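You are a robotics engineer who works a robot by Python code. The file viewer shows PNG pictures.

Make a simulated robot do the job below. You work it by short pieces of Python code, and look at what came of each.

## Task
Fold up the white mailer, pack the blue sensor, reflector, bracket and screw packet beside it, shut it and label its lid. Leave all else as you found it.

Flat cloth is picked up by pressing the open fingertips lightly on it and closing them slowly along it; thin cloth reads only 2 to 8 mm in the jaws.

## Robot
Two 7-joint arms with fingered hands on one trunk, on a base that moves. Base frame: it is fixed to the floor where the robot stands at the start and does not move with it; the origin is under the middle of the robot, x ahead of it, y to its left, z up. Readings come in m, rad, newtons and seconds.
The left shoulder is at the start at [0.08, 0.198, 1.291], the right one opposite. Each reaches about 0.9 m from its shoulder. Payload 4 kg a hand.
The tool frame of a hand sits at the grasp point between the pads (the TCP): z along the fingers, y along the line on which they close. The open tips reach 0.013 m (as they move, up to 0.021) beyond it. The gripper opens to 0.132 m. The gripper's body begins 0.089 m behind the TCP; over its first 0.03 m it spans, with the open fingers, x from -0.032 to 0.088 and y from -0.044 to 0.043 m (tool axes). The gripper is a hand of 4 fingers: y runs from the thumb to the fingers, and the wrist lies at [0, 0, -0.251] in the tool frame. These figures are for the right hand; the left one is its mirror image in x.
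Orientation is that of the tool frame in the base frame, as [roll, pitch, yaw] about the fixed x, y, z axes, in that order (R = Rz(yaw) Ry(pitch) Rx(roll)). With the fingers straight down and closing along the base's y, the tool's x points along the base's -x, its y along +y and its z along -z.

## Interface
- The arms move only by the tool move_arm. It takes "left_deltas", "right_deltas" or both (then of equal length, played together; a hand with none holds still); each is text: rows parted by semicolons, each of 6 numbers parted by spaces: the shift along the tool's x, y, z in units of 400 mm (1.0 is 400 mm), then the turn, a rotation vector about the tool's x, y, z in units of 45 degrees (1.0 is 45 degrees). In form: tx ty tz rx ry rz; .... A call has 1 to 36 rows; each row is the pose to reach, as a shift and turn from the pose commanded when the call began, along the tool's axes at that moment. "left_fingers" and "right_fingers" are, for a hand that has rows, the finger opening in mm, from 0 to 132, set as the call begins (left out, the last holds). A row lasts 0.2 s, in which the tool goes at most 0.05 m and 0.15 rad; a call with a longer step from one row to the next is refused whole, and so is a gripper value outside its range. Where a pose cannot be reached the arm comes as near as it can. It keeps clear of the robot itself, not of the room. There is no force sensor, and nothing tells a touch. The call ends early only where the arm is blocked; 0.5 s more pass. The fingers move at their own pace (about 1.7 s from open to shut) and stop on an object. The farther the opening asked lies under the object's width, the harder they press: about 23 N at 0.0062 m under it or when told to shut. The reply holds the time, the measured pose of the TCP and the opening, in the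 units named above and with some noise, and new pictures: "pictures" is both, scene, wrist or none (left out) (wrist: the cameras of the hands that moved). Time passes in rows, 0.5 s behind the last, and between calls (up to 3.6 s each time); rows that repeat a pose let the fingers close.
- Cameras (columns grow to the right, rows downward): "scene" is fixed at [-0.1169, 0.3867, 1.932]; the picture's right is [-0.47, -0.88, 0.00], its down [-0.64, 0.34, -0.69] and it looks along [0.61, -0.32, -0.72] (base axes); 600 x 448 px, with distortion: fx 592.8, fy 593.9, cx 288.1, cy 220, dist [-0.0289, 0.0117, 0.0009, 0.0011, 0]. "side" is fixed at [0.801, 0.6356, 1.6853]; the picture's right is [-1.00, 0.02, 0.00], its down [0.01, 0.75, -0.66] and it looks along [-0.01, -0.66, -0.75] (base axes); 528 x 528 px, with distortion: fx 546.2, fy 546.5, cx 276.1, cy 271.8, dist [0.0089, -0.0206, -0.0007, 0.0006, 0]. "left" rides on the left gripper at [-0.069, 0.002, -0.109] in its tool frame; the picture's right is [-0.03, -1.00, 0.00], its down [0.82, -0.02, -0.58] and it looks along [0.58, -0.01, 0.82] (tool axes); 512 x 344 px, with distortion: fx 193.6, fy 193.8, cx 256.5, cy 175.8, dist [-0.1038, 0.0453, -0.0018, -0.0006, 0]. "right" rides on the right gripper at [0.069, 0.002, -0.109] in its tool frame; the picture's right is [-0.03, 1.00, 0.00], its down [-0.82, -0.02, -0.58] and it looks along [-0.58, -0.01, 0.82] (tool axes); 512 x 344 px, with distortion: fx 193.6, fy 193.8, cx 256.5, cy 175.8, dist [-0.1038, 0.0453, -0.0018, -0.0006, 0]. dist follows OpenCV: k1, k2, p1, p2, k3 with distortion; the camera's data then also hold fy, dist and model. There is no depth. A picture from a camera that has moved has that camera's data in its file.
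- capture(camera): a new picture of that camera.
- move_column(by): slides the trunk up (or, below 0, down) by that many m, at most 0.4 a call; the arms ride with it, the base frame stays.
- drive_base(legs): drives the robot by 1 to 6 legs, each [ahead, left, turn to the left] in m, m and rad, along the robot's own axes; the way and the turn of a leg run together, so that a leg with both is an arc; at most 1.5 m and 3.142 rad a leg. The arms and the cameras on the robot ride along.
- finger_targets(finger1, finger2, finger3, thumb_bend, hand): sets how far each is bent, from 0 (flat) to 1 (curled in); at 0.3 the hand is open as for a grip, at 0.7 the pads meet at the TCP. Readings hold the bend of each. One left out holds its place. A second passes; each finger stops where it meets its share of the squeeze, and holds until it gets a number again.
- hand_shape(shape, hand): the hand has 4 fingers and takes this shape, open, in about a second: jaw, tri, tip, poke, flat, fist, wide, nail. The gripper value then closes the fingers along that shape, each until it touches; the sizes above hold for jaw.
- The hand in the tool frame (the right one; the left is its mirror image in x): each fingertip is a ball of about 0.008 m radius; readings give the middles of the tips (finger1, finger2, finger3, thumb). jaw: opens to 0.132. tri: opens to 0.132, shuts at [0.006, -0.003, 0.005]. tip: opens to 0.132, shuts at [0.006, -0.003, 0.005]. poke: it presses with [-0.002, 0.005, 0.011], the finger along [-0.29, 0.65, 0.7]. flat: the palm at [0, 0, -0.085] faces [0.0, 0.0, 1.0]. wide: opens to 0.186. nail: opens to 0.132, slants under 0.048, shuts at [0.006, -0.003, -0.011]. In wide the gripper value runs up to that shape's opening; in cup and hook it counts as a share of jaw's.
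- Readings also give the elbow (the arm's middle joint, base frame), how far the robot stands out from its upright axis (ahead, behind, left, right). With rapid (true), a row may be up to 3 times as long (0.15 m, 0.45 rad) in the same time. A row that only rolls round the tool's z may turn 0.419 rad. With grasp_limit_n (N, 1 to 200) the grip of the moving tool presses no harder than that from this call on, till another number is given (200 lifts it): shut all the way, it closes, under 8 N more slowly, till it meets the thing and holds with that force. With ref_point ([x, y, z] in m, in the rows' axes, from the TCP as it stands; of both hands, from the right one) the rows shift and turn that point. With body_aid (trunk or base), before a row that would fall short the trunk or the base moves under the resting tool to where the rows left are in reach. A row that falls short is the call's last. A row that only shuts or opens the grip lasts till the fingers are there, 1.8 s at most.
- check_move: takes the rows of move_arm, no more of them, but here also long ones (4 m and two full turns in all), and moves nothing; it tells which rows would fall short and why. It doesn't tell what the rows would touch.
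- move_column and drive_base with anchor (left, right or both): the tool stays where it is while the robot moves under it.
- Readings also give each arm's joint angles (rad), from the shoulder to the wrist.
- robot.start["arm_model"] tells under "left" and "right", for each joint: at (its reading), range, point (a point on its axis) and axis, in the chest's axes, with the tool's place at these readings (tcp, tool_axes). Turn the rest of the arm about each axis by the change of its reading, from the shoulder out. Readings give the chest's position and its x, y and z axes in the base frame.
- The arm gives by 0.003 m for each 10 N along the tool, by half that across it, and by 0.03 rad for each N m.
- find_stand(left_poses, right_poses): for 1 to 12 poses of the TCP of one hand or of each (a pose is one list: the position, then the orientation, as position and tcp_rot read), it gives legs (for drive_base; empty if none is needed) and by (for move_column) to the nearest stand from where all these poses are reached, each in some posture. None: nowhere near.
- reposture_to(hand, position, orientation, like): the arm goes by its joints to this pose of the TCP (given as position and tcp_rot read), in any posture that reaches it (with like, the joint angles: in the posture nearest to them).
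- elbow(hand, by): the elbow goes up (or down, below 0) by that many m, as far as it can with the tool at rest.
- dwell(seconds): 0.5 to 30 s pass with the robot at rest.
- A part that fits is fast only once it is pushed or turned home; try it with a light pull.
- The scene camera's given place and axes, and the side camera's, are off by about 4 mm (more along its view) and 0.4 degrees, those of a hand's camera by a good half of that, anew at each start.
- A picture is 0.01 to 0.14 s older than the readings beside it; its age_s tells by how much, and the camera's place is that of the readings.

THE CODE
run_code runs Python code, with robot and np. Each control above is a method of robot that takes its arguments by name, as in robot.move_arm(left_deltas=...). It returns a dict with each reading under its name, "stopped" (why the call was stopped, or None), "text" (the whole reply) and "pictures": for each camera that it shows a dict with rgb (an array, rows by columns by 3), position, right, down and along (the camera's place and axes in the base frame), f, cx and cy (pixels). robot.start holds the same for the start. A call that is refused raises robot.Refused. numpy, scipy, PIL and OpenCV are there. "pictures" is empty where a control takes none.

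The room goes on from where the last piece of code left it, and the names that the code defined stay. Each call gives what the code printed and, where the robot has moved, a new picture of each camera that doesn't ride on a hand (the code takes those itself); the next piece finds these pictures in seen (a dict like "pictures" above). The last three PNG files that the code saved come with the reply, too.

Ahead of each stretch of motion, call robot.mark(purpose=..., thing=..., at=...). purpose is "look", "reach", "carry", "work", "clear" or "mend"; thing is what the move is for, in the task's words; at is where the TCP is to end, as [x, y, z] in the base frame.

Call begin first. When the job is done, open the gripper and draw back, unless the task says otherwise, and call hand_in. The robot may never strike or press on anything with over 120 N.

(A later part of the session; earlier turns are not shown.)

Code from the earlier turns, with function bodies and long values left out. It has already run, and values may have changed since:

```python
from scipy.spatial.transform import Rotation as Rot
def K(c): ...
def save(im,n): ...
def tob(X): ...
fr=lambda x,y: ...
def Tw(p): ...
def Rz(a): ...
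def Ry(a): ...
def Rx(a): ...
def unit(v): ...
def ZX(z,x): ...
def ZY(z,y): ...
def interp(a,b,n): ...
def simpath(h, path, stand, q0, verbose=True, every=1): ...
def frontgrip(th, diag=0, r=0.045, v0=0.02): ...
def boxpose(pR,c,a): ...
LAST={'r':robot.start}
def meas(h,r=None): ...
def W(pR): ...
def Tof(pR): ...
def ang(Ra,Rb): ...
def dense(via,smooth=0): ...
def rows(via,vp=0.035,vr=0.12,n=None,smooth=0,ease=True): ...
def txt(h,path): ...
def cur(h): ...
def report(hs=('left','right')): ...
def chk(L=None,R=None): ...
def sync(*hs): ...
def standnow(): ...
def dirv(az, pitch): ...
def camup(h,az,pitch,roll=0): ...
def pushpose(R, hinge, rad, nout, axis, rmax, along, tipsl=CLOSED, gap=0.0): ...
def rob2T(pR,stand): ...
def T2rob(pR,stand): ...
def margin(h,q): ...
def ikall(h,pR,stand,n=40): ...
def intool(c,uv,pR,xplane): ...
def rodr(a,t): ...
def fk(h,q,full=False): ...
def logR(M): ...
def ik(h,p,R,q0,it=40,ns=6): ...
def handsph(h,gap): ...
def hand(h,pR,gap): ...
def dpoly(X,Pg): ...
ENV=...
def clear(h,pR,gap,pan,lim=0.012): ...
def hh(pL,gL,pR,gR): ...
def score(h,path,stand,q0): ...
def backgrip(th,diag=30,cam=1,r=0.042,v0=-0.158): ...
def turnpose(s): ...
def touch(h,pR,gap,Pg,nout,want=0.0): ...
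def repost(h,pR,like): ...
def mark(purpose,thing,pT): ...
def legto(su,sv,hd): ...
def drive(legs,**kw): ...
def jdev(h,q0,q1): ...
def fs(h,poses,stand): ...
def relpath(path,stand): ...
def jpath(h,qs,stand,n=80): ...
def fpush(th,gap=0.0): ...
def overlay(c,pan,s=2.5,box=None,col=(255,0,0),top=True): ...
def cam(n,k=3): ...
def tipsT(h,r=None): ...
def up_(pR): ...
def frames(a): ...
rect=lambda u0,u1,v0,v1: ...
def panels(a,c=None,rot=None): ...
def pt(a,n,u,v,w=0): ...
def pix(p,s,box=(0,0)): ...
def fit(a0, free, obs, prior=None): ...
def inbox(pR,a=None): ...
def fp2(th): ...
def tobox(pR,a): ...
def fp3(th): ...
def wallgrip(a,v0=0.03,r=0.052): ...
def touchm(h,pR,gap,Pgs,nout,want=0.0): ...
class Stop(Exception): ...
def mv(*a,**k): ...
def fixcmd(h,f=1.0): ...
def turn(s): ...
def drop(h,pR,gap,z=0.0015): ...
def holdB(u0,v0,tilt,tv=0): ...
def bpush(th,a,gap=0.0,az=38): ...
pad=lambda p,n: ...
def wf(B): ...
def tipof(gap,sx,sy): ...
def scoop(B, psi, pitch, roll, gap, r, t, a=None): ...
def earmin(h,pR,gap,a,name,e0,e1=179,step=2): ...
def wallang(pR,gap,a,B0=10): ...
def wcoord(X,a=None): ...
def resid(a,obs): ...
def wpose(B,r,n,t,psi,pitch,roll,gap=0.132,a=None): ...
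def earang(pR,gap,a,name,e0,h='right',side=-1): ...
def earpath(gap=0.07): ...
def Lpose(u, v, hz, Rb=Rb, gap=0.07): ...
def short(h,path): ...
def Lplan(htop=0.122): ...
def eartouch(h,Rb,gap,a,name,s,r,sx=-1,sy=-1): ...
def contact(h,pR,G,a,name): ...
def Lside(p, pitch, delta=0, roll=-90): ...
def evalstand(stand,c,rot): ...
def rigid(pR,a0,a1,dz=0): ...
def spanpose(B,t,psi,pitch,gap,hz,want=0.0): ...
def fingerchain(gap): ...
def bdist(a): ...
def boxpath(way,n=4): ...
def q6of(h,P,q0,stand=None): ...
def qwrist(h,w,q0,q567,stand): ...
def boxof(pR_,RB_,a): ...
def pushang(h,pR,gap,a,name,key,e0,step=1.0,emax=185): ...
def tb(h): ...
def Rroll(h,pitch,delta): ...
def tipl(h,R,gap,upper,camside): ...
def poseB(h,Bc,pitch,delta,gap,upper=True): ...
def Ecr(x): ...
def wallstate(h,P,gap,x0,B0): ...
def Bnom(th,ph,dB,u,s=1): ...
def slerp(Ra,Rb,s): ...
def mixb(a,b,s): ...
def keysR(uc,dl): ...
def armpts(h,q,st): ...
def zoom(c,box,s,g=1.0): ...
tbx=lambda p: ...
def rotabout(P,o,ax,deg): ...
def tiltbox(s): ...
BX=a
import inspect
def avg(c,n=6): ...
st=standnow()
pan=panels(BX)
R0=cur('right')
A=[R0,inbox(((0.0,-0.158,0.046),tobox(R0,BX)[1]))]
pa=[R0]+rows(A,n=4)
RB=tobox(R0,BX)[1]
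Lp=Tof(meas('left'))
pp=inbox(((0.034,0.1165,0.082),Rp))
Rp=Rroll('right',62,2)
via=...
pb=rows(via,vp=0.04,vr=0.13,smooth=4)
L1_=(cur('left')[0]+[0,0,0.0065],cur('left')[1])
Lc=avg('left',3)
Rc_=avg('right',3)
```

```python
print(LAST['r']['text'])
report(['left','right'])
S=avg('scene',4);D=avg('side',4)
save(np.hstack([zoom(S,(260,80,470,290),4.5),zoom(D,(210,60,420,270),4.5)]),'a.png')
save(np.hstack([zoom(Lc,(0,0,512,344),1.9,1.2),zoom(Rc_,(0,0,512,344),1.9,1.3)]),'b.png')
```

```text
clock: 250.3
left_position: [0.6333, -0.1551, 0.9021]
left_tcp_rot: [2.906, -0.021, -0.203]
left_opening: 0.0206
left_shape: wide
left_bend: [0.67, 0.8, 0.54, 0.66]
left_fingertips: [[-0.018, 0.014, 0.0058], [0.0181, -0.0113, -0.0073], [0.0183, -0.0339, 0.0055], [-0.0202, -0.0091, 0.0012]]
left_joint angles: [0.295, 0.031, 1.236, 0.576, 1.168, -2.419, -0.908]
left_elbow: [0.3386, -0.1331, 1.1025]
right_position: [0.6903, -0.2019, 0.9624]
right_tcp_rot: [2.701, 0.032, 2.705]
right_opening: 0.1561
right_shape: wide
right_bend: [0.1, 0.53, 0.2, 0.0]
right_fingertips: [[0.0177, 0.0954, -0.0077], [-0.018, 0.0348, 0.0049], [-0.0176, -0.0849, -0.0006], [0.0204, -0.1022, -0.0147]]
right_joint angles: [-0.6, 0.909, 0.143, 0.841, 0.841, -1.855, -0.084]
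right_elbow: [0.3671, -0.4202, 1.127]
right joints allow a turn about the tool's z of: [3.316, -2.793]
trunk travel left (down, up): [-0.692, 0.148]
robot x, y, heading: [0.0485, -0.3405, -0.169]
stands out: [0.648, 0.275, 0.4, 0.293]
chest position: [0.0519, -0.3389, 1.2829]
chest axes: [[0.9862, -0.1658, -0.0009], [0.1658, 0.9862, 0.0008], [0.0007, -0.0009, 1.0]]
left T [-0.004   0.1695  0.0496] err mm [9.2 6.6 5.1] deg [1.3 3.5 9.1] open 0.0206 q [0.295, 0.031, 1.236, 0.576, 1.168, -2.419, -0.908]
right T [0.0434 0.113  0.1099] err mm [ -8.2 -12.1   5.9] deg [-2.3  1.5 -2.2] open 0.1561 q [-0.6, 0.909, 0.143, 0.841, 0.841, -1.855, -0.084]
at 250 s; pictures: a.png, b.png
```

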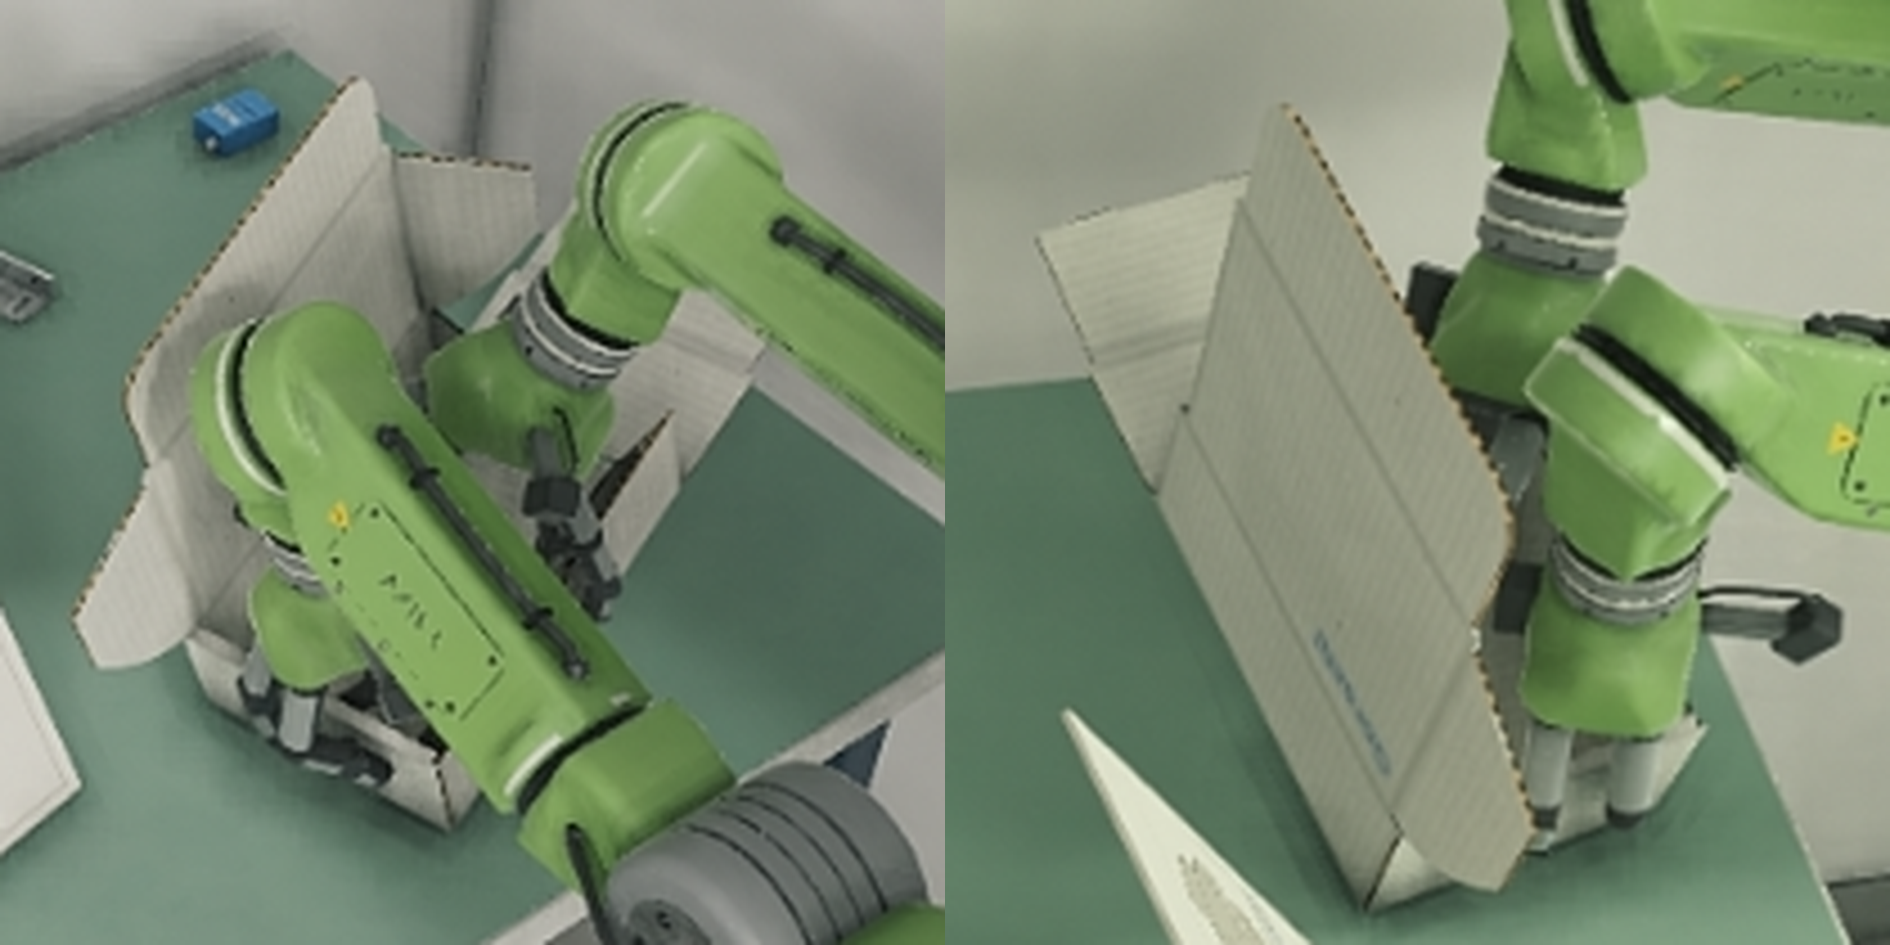

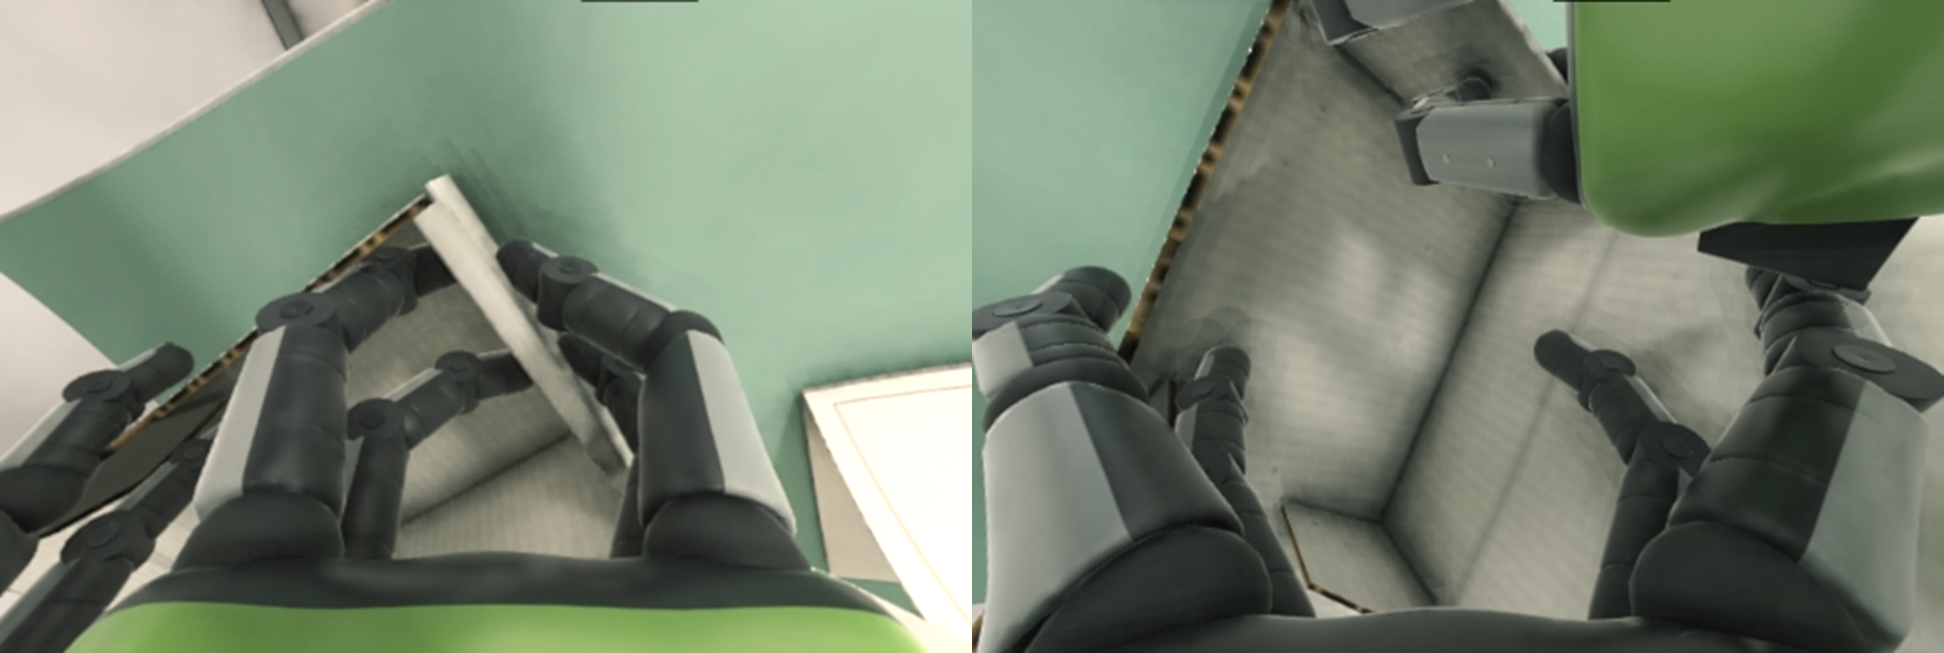

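```python
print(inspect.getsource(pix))
BXold=dict(BX)
ps=lambda x,y:pix((x,y),4.5,(260,80)); pd=lambda x,y:pix((x-945,y),4.5,(210,60))
obs=[(S,ps(447,830),'base',(-0.079,0.1185)),(S,ps(440,760),'oL',(-0.0765,0.195)),(S,ps(207,700),'base',(0.079,0.1185)),(S,ps(187,640),'oL',(0.0765,0.195)),
(S,ps(670,412),'F',(-0.1565,-0.1135)),(S,ps(683,485),'base',(-0.0775,-0.1175)),
(D,pd(1368,910),'base',(0.079,0.1185)),(D,pd(1398,832),'oL',(0.0765,0.195)),(D,pd(1153,492),'base',(0.079,-0.1175)),(D,pd(1185,408),'B',(0.1565,-0.1115)),(D,pd(1037,238),'iR',(0.0745,-0.282)),(D,pd(1703,728),'oL',(-0.0765,0.195))]
a=dict(BX,rot=15,cu=0.06,cv=0.07)
a=fit(a,['cu','cv','rot','rx','ry','dz','B','F','oR'],obs); print(resid(a,obs))
BX=a
print(tb('left'),tb('right'))
Rm=Tof(meas('right')); Lm=Tof(meas('left'))
save(np.hstack([overlay(S,panels(a),4.5,(260,80,470,290)),overlay(D,panels(a),4.5,(210,60,420,270))]),'a.png')
```

```text
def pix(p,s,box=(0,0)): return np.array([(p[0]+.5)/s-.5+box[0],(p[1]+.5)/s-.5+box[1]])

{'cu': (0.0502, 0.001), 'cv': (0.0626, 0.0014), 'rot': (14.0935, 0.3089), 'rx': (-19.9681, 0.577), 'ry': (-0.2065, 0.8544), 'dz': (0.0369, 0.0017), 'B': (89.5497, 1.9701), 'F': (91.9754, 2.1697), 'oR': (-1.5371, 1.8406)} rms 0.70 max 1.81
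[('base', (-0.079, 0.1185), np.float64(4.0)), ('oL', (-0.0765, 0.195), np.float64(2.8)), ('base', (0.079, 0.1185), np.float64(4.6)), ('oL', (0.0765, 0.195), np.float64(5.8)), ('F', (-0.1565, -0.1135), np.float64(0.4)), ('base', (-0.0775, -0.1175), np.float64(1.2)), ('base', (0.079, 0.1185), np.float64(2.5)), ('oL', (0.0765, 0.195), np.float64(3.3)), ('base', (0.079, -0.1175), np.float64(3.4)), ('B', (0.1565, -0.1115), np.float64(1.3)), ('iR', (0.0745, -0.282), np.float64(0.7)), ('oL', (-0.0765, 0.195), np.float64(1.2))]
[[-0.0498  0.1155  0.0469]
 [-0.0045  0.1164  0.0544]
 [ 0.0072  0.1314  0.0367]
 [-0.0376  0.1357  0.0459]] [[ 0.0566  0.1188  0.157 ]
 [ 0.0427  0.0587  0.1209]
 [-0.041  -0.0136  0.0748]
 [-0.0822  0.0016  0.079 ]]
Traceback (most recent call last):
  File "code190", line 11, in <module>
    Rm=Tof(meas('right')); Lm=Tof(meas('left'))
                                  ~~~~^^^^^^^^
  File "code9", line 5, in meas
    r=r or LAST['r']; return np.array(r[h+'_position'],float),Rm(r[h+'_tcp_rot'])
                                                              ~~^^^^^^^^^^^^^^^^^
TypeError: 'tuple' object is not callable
at 250 s; pictures: none, as the robot has not moved
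```

```python
Rm=lambda e: Rot.from_euler('xyz',e).as_matrix()
print(Tof(meas('left'))[0], np.round(Tof(meas('left'))[1].T@cur('left')[1],2))
Pq=inbox(((0.028,0.050,0.100),Rp),BXold)
mark('mend','mailer, turned and tipped by the right hand',Pq[0])
LAST['r']=robot.finger_targets(finger1=0.1,finger2=0.5,finger3=0.2,thumb_bend=0.0,hand='right')
r=mv(R=rows([cur('right'),Pq],vp=0.014))
report(['left']); print(r['left_bend'],r['right_bend'])
Lc=avg('left',3);Rc_=avg('right',3);S=avg('scene',4);D=avg('side',4)
save(np.hstack([zoom(S,(260,80,470,290),4.5),zoom(D,(210,60,420,270),4.5)]),'a.png')
save(np.hstack([zoom(Lc,(0,0,512,344),1.9,1.2),zoom(Rc_,(0,0,512,344),1.9,1.3)]),'b.png')
```

```text
[-0.004   0.1695  0.0496] [[ 0.99 -0.17  0.03]
 [ 0.17  0.99  0.  ]
 [-0.03  0.    1.  ]]
TEXT ["right joints allow a turn about the tool's z of: [3.142, -2.967]"]
rows 7 clock 253.5
right T [0.01   0.0738 0.0993] err mm [ 0.1  1.  -0.7] deg [ 0.2  0.4 -1. ] open 0.1798 q [-0.527, 0.642, 0.29, 1.084, 0.991, -2.007, -0.051]
left T [-0.0087  0.1613  0.0501] err mm [ 4.5 -1.6  5.6] deg [-0.4  0.3  2.2] open 0.0202 q [0.283, -0.028, 1.246, 0.656, 1.183, -2.417, -1.019]
[0.65, 0.78, 0.57, 0.67] [0.11, 0.5, 0.2, 0.0]
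at 253 s; pictures: scene, side, a.png, b.png
```

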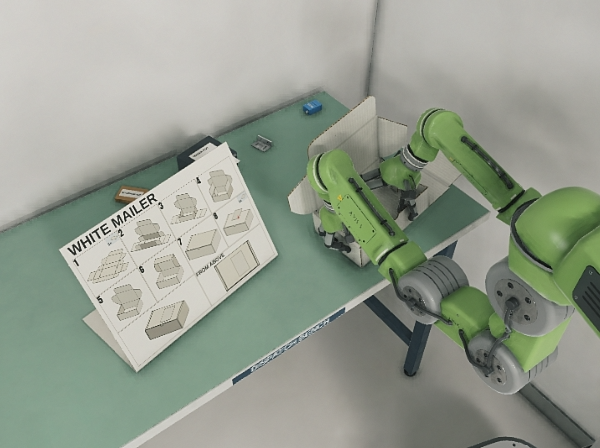

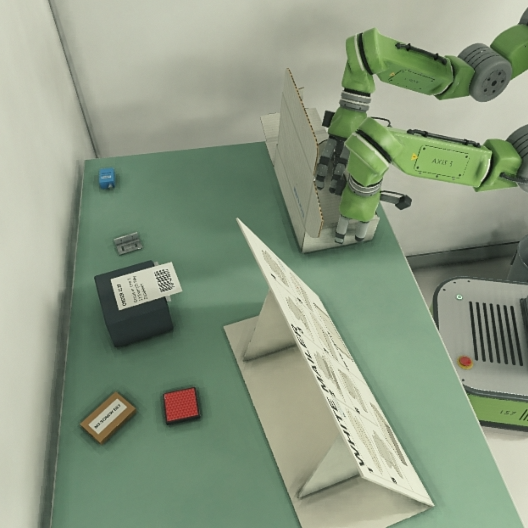

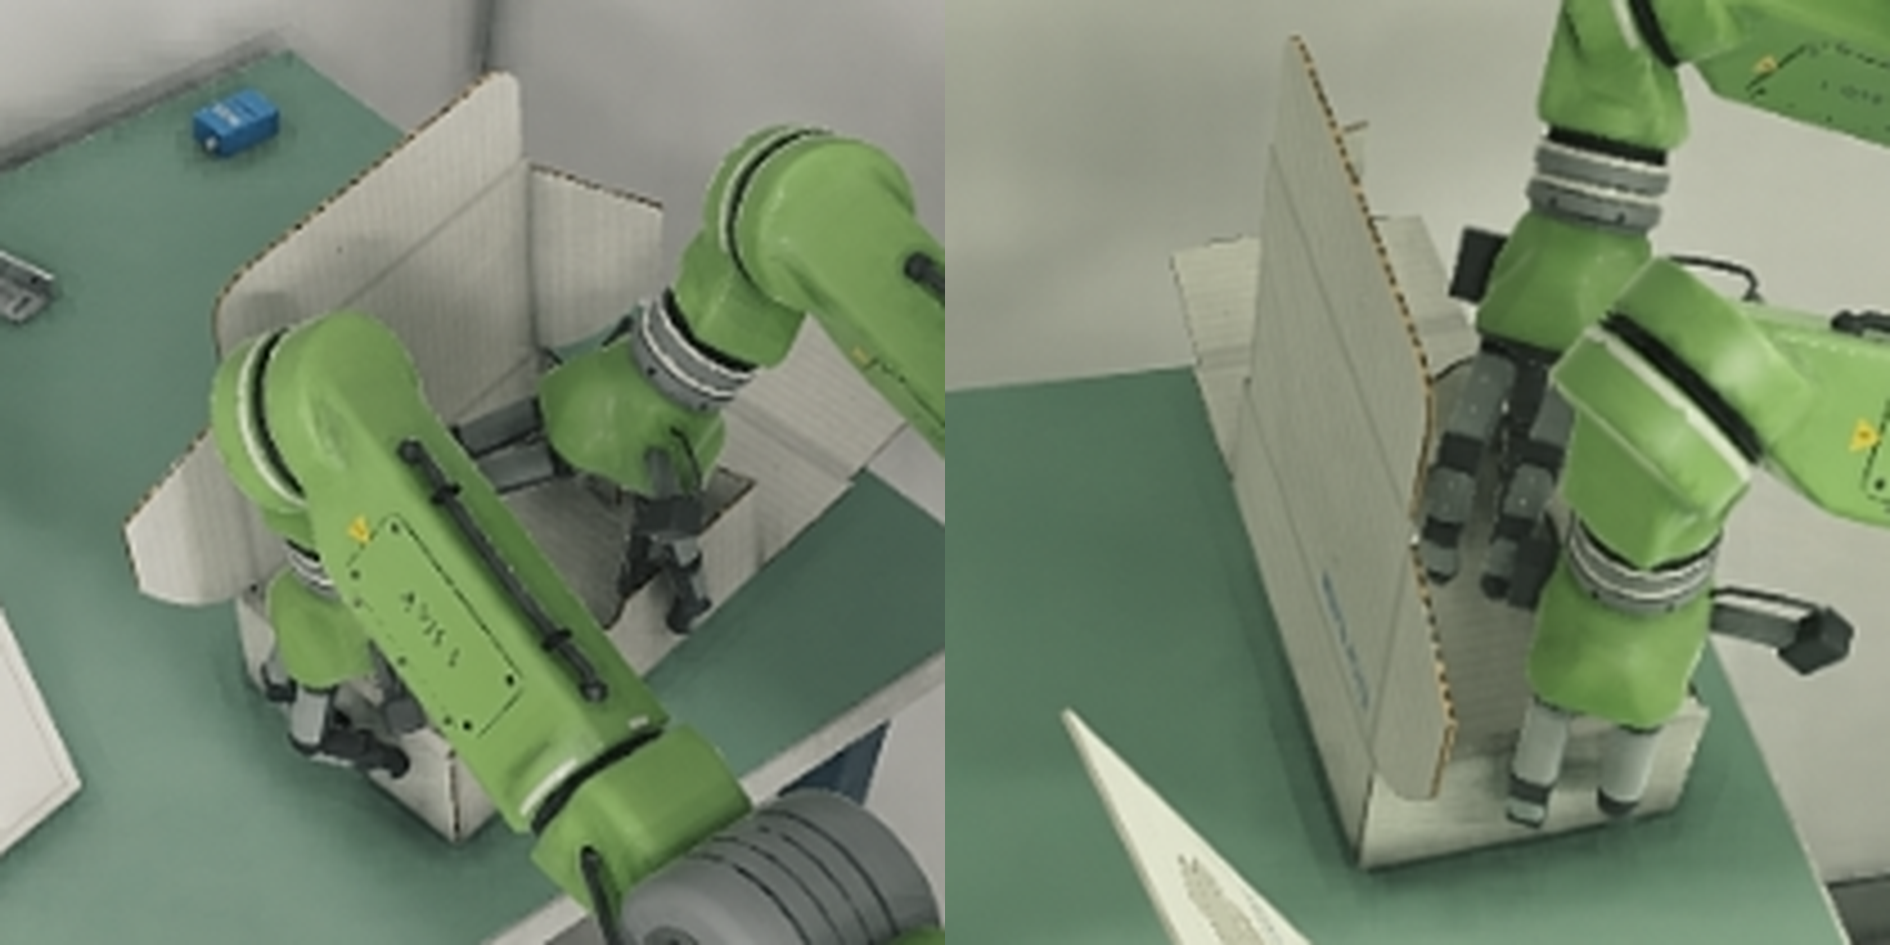

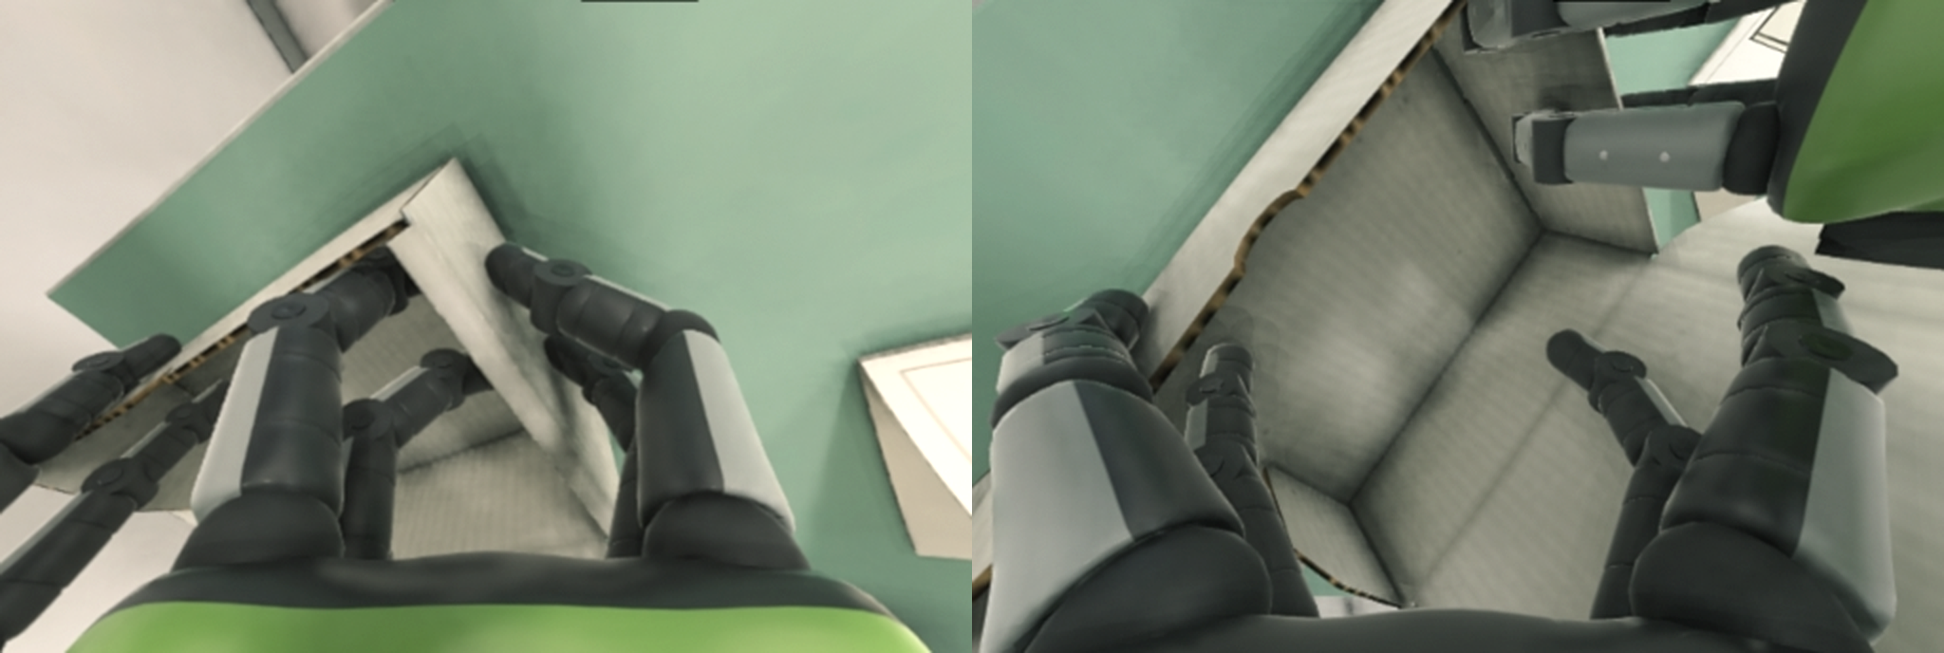

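```python
obs=[(S,ps(458,842),'base',(-0.079,0.1185)),(S,ps(452,752),'oL',(-0.0765,0.195)),(S,ps(247,680),'base',(0.079,0.1185)),(S,ps(236,598),'oL',(0.0765,0.195)),
(S,ps(753,481),'F',(-0.1565,-0.1135)),(S,ps(757,565),'base',(-0.0775,-0.1175)),
(D,pd(1362,868),'base',(0.079,0.1185)),(D,pd(1375,775),'oL',(0.0765,0.195)),(D,pd(1232,478),'base',(0.079,-0.1175)),(D,pd(1247,380),'B',(0.1565,-0.1115)),(D,pd(1170,258),'iR',(0.0745,-0.282)),(D,pd(1707,708),'oL',(-0.0765,0.195)),(D,pd(1678,806),'base',(-0.079,0.1185))]
a=fit(BX,['cu','cv','rot','rx','ry','dz','B','F','oR'],obs); print(resid(a,obs))
BX=a
def tb3(h,a=None):
    a=a or BX; F=frames(a)['base']; return np.round((np.array(tipsT(h))-F[1])@F[0],4)
print(tb3('left'),tb3('right'))
save(np.hstack([overlay(S,panels(a),4.5,(260,80,470,290)),overlay(D,panels(a),4.5,(210,60,420,270))]),'a.png')
```

```text
{'cu': (0.0223, 0.0008), 'cv': (0.0441, 0.0014), 'rot': (2.8642, 0.2871), 'rx': (-12.114, 0.5124), 'ry': (0.5543, 0.679), 'dz': (0.0228, 0.0015), 'B': (89.8949, 1.8427), 'F': (90.047, 2.2116), 'oR': (-2.4254, 1.611)} rms 0.52 max 1.54
[('base', (-0.079, 0.1185), np.float64(1.6)), ('oL', (-0.0765, 0.195), np.float64(2.6)), ('base', (0.079, 0.1185), np.float64(4.2)), ('oL', (0.0765, 0.195), np.float64(3.2)), ('F', (-0.1565, -0.1135), np.float64(2.5)), ('base', (-0.0775, -0.1175), np.float64(1.1)), ('base', (0.079, 0.1185), np.float64(1.5)), ('oL', (0.0765, 0.195), np.float64(2.0)), ('base', (0.079, -0.1175), np.float64(2.7)), ('B', (0.1565, -0.1115), np.float64(1.7)), ('iR', (0.0745, -0.282), np.float64(0.9)), ('oL', (-0.0765, 0.195), np.float64(2.1)), ('base', (-0.079, 0.1185), np.float64(0.9))]
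[[-0.0497  0.1061  0.0481]
 [-0.0078  0.105   0.0561]
 [ 0.0044  0.125   0.0429]
 [-0.039   0.1243  0.052 ]] [[ 0.0213  0.0764  0.1453]
 [ 0.0247  0.0291  0.1   ]
 [-0.0417 -0.048   0.0261]
 [-0.0792 -0.0469  0.0313]]
at 253 s; pictures: a.png
```

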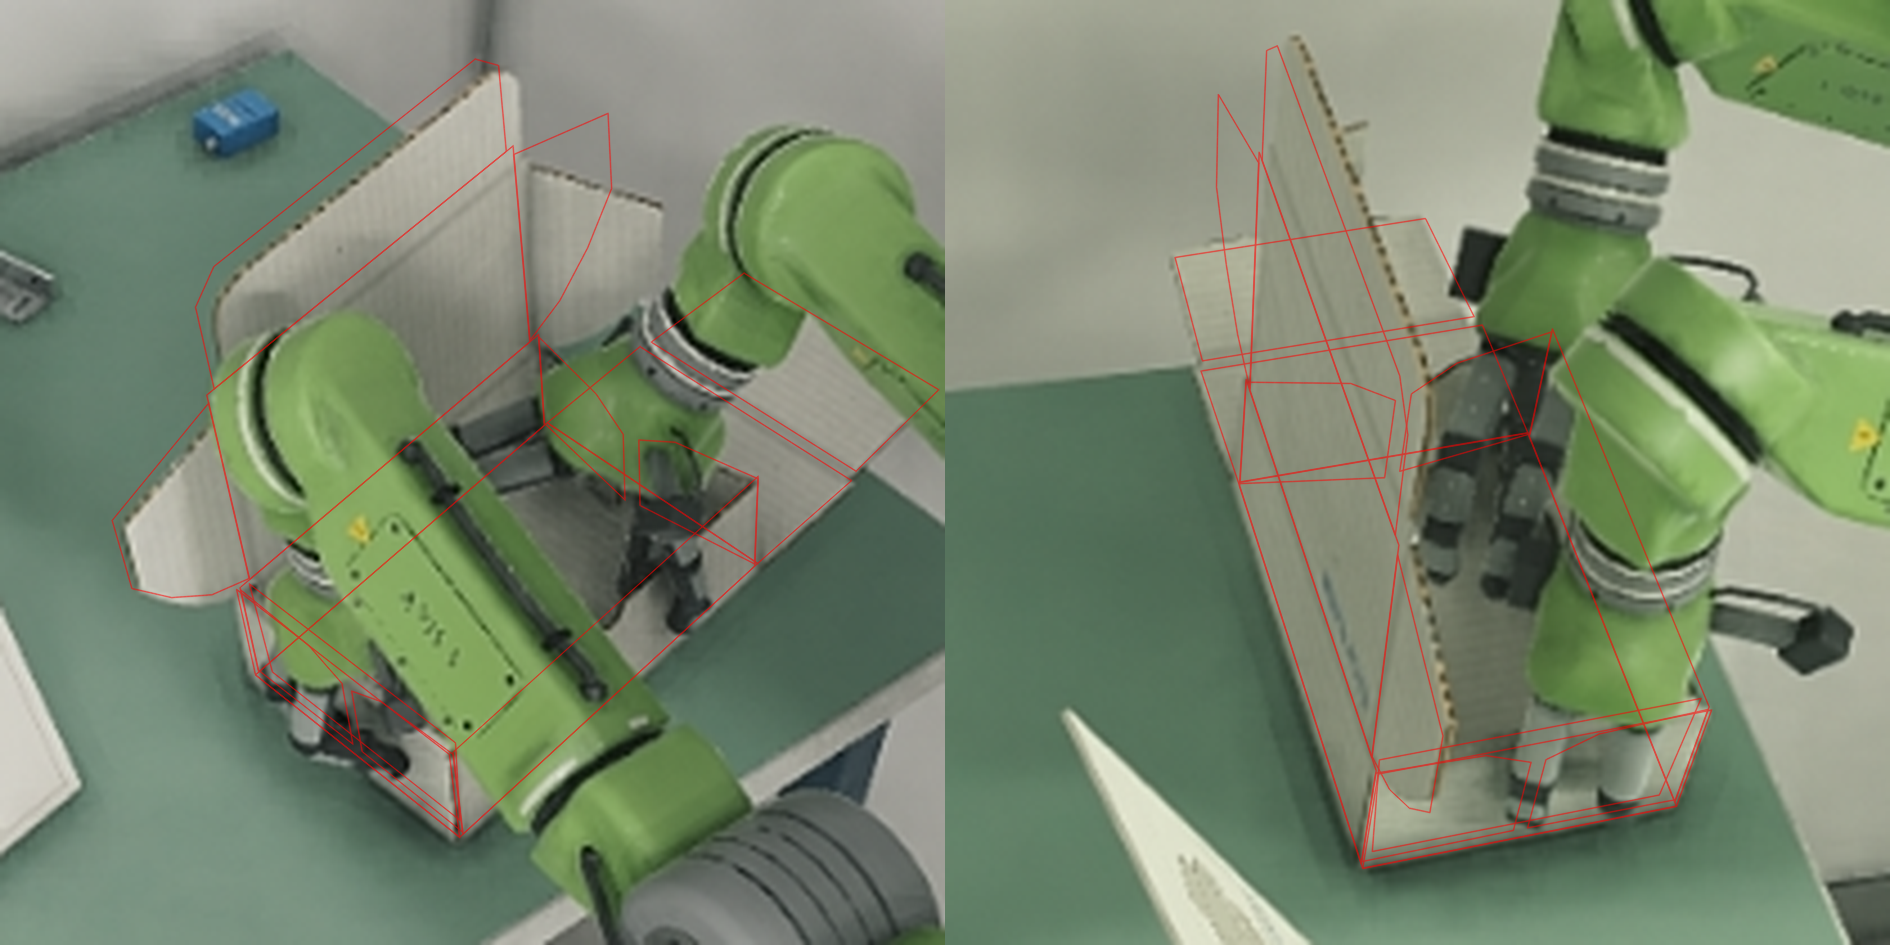

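```python
Lm=Tof(meas('left')); Lc0=cur('left')
vb=Rz(BX['rot'])[:,1]; ub=Rz(BX['rot'])[:,0]
L2=(Lm[0]-0.008*vb+[0,0,0.0],Rz(1.0)@Lc0[1])
f1=np.array(tipsT('right')[0])
R1_=rotabout(cur('right'),f1,np.array([0,0,1.]),-6); R1_=(R1_[0]+[0,0,-0.006],R1_[1])
R2_=(R1_[0]+[0,0,0.050]-0.004*ub-0.01*vb,R1_[1])
pR=rows([cur('right'),R1_],n=5)+[R1_]*2+rows([R1_,R2_],n=6)
pL=rows([Lc0,L2],n=5)
print(short('right',pR), hh(L2,0.006,R2_,0.17))
mark('mend','mailer, set flat again',R2_[0])
r=mv(L=pL,R=pR)
print(r['left_bend'],r['right_bend'])
Lc=avg('left',3);Rc_=avg('right',3);S=avg('scene',4);D=avg('side',4)
save(np.hstack([zoom(S,(260,80,470,290),4.5),zoom(D,(210,60,420,270),4.5)]),'a.png')
save(np.hstack([zoom(Lc,(0,0,512,344),1.9,1.2),zoom(Rc_,(0,0,512,344),1.9,1.3)]),'b.png')
```

```text
every row is in reach wrist-tip 14
TEXT ["left joints allow a turn about the tool's z of: [2.269, -4.189]", "right joints allow a turn about the tool's z of: [2.967, -3.142]"]
rows 13 clock 256.6
left T [-0.0063  0.155   0.0505] err mm [2.  1.6 0.4] deg [0.  0.4 0.7] open 0.02 q [0.264, -0.009, 1.237, 0.644, 1.176, -2.414, -1.014]
right T [-0.0011  0.0661  0.1436] err mm [ 0.4 -0.1 -0.4] deg [-0.1  0.2  0. ] open 0.1724 q [-0.534, 0.578, 0.428, 1.148, 1.045, -2.169, 0.159]
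[0.68, 0.77, 0.59, 0.66] [0.11, 0.5, 0.2, 0.13]
at 257 s; pictures: scene, side, a.png, b.png
```

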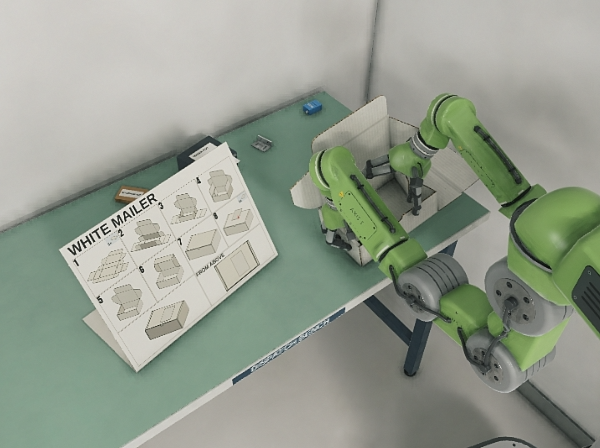

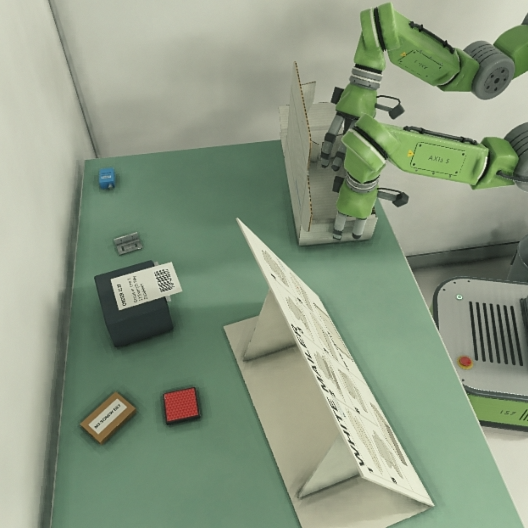

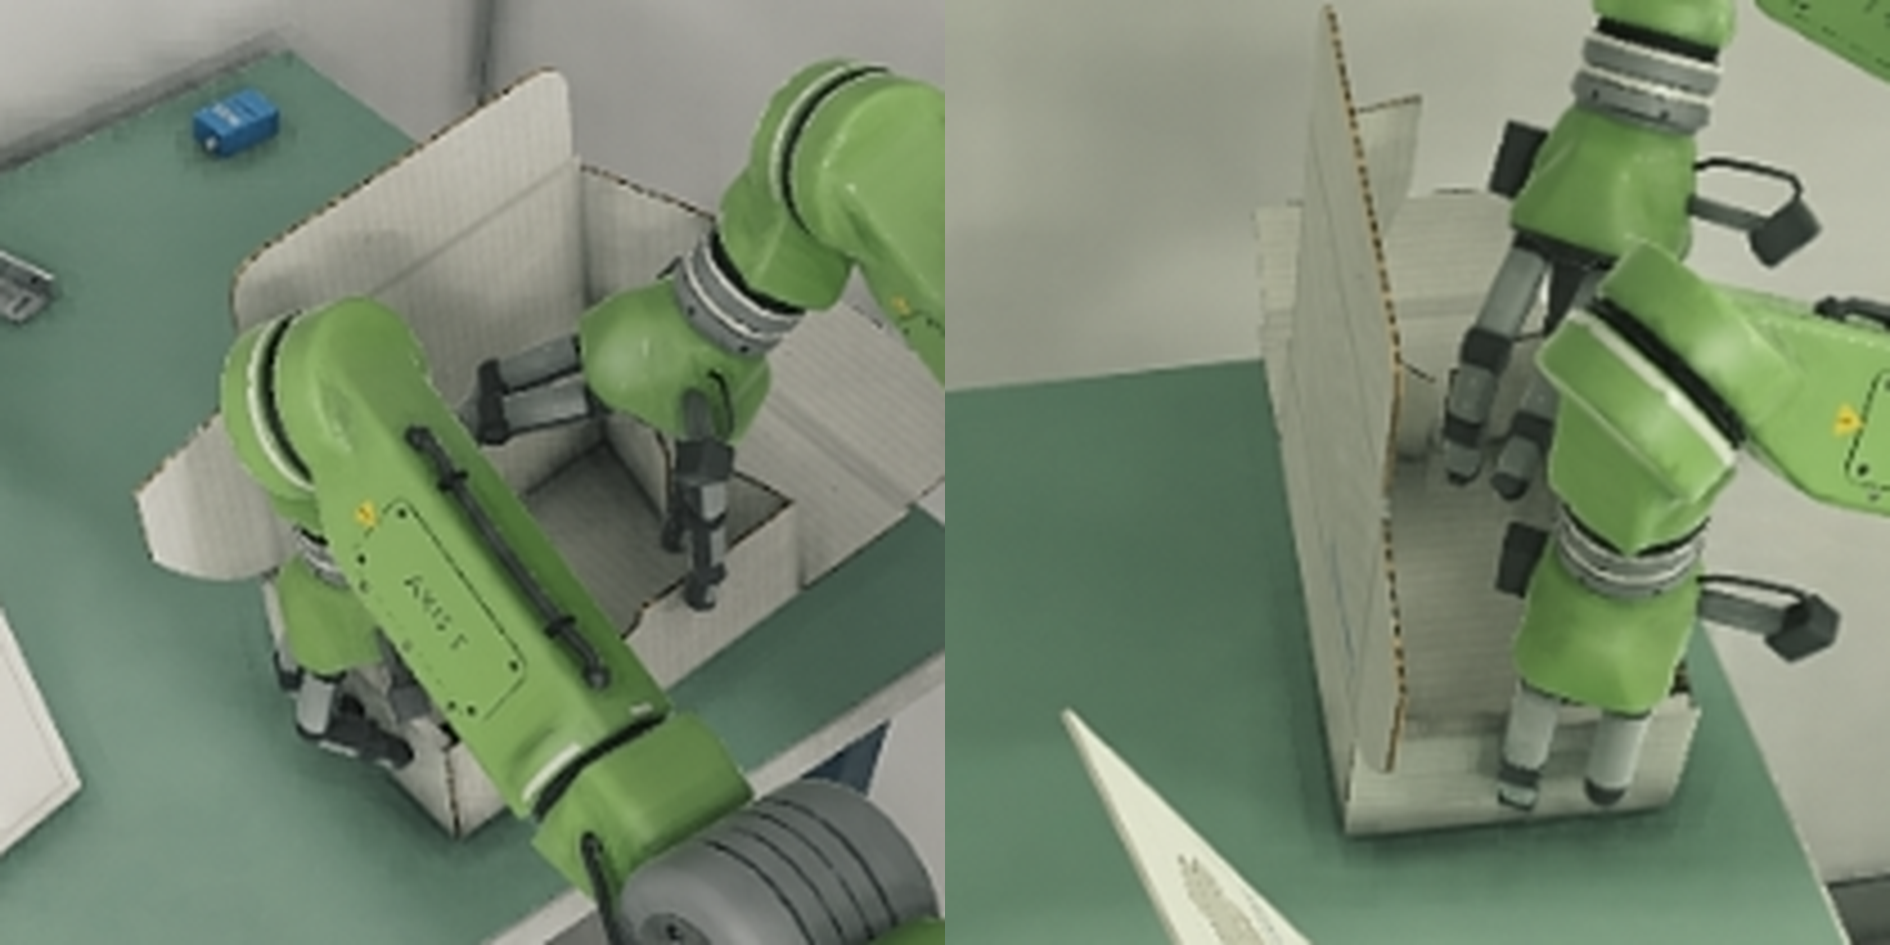

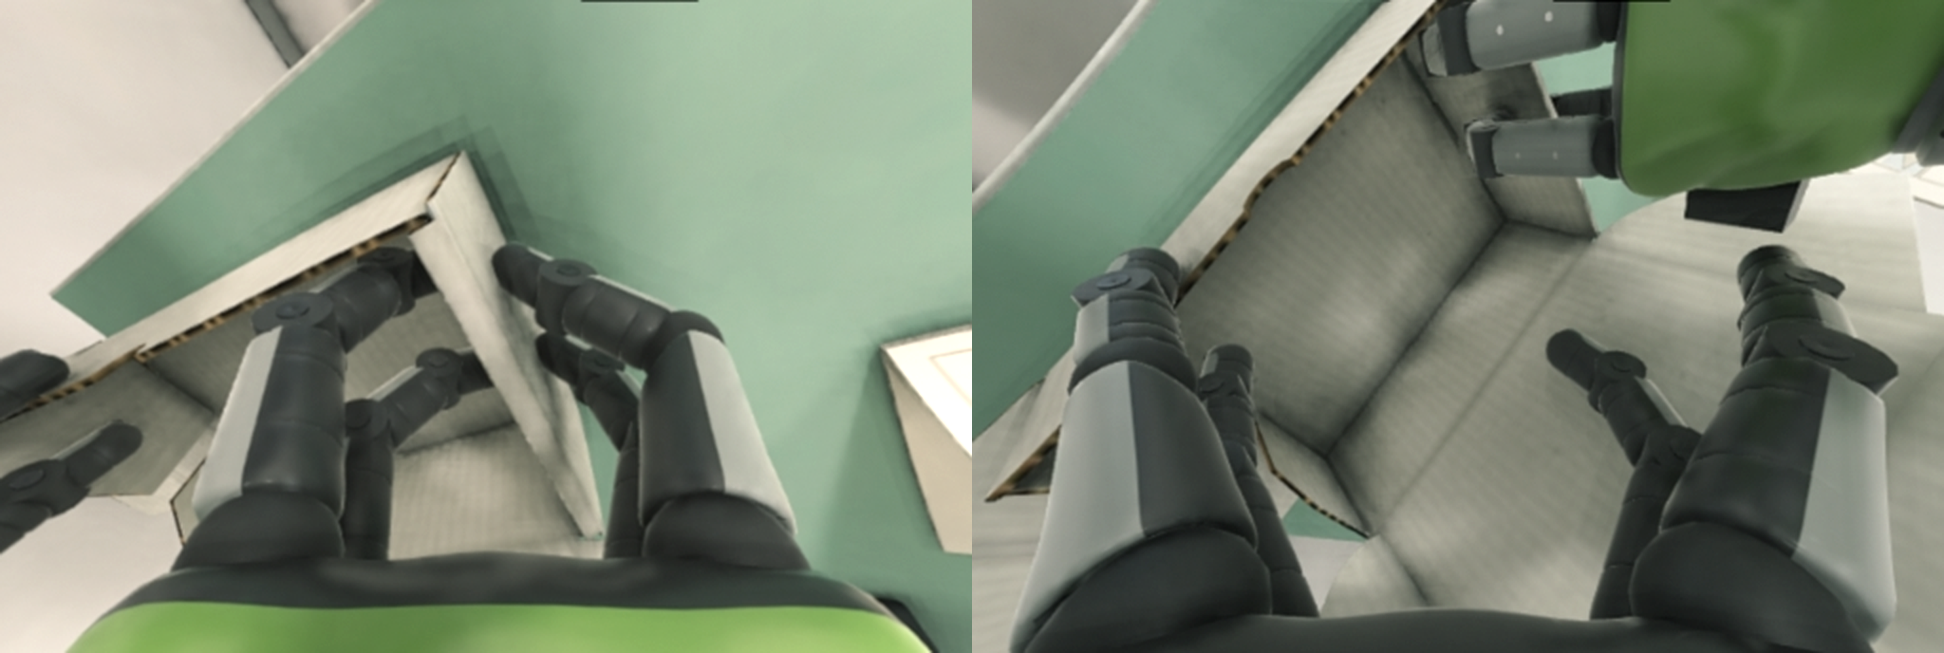

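```python
obs=[(S,ps(457,836),'base',(-0.079,0.1185)),(S,ps(450,745),'oL',(-0.0765,0.195)),(S,ps(265,585),'oL',(0.0765,0.195)),
(S,ps(793,503),'F',(-0.1565,-0.1135)),(S,ps(803,588),'base',(-0.0775,-0.1175)),
(D,pd(1346,833),'base',(0.079,0.1185)),(D,pd(1352,745),'oL',(0.0765,0.195)),(D,pd(1281,432),'base',(0.079,-0.1175)),(D,pd(1256,210),'iR',(0.0745,-0.282)),(D,pd(1698,708),'oL',(-0.0765,0.195)),(D,pd(1668,808),'base',(-0.079,0.1185)),
(D,pd(1420,97),'dR',(0.296,-0.178)),(S,ps(580,160),'lid',(0.304,-0.108)),(S,ps(137,497),'dL',(0.296,0.178)),(D,pd(1398,490),'lid',(0.304,0.108))]
print(np.round(panels(dict(cu=0,cv=0,rot=0))['dR'],3))
a=fit(BX,['cu','cv','rot','rx','ry','dz','B','F','oR','lid','dR','dL'],obs); print(resid(a,obs))
BX=a
print(tb3('left'),tb3('right'))
save(np.hstack([overlay(S,panels(a),4.5,(260,80,470,290)),overlay(D,panels(a),4.5,(210,60,420,270))]),'a.png')
save(np.hstack([overlay(Lc,panels(a),1.9),overlay(Rc_,panels(a),1.9)]),'b.png')
```

```text
[[ 0.157 -0.108  0.   ]
 [ 0.298 -0.108  0.   ]
 [ 0.274 -0.178  0.   ]
 [ 0.219 -0.178  0.   ]
 [ 0.19  -0.157  0.   ]
 [ 0.168 -0.133  0.   ]]
{'cu': (0.0092, 0.0009), 'cv': (0.032, 0.0014), 'rot': (-4.726, 0.269), 'rx': (-12.7185, 0.3526), 'ry': (-0.348, 0.7523), 'dz': (0.025, 0.0016), 'B': (72.0151, 3.043), 'F': (90.4234, 2.208), 'oR': (-0.7018, 1.5333), 'lid': (28.7762, 4.1593), 'dR': (57.1565, 2.4794), 'dL': (9.8686, 2.5187)} rms 1.18 max 5.10
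[('base', (-0.079, 0.1185), np.float64(1.7)), ('oL', (-0.0765, 0.195), np.float64(3.1)), ('oL', (0.0765, 0.195), np.float64(8.8)), ('F', (-0.1565, -0.1135), np.float64(1.7)), ('base', (-0.0775, -0.1175), np.float64(2.3)), ('base', (0.079, 0.1185), np.float64(0.9)), ('oL', (0.0765, 0.195), np.float64(4.8)), ('base', (0.079, -0.1175), np.float64(5.1)), ('iR', (0.0745, -0.282), np.float64(3.0)), ('oL', (-0.0765, 0.195), np.float64(1.6)), ('base', (-0.079, 0.1185), np.float64(2.9)), ('dR', (0.296, -0.178), np.float64(5.3)), ('lid', (0.304, -0.108), np.float64(2.3)), ('dL', (0.296, 0.178), np.float64(6.5)), ('lid', (0.304, 0.108), np.float64(11.1))]
[[-0.0474  0.1075  0.0493]
 [-0.0078  0.1076  0.0544]
 [ 0.0016  0.1274  0.0449]
 [-0.0394  0.1272  0.0516]] [[ 0.0179  0.0701  0.1876]
 [ 0.0233  0.0232  0.1421]
 [-0.0399 -0.0563  0.068 ]
 [-0.0759 -0.0417  0.0717]]
at 257 s; pictures: a.png, b.png
```

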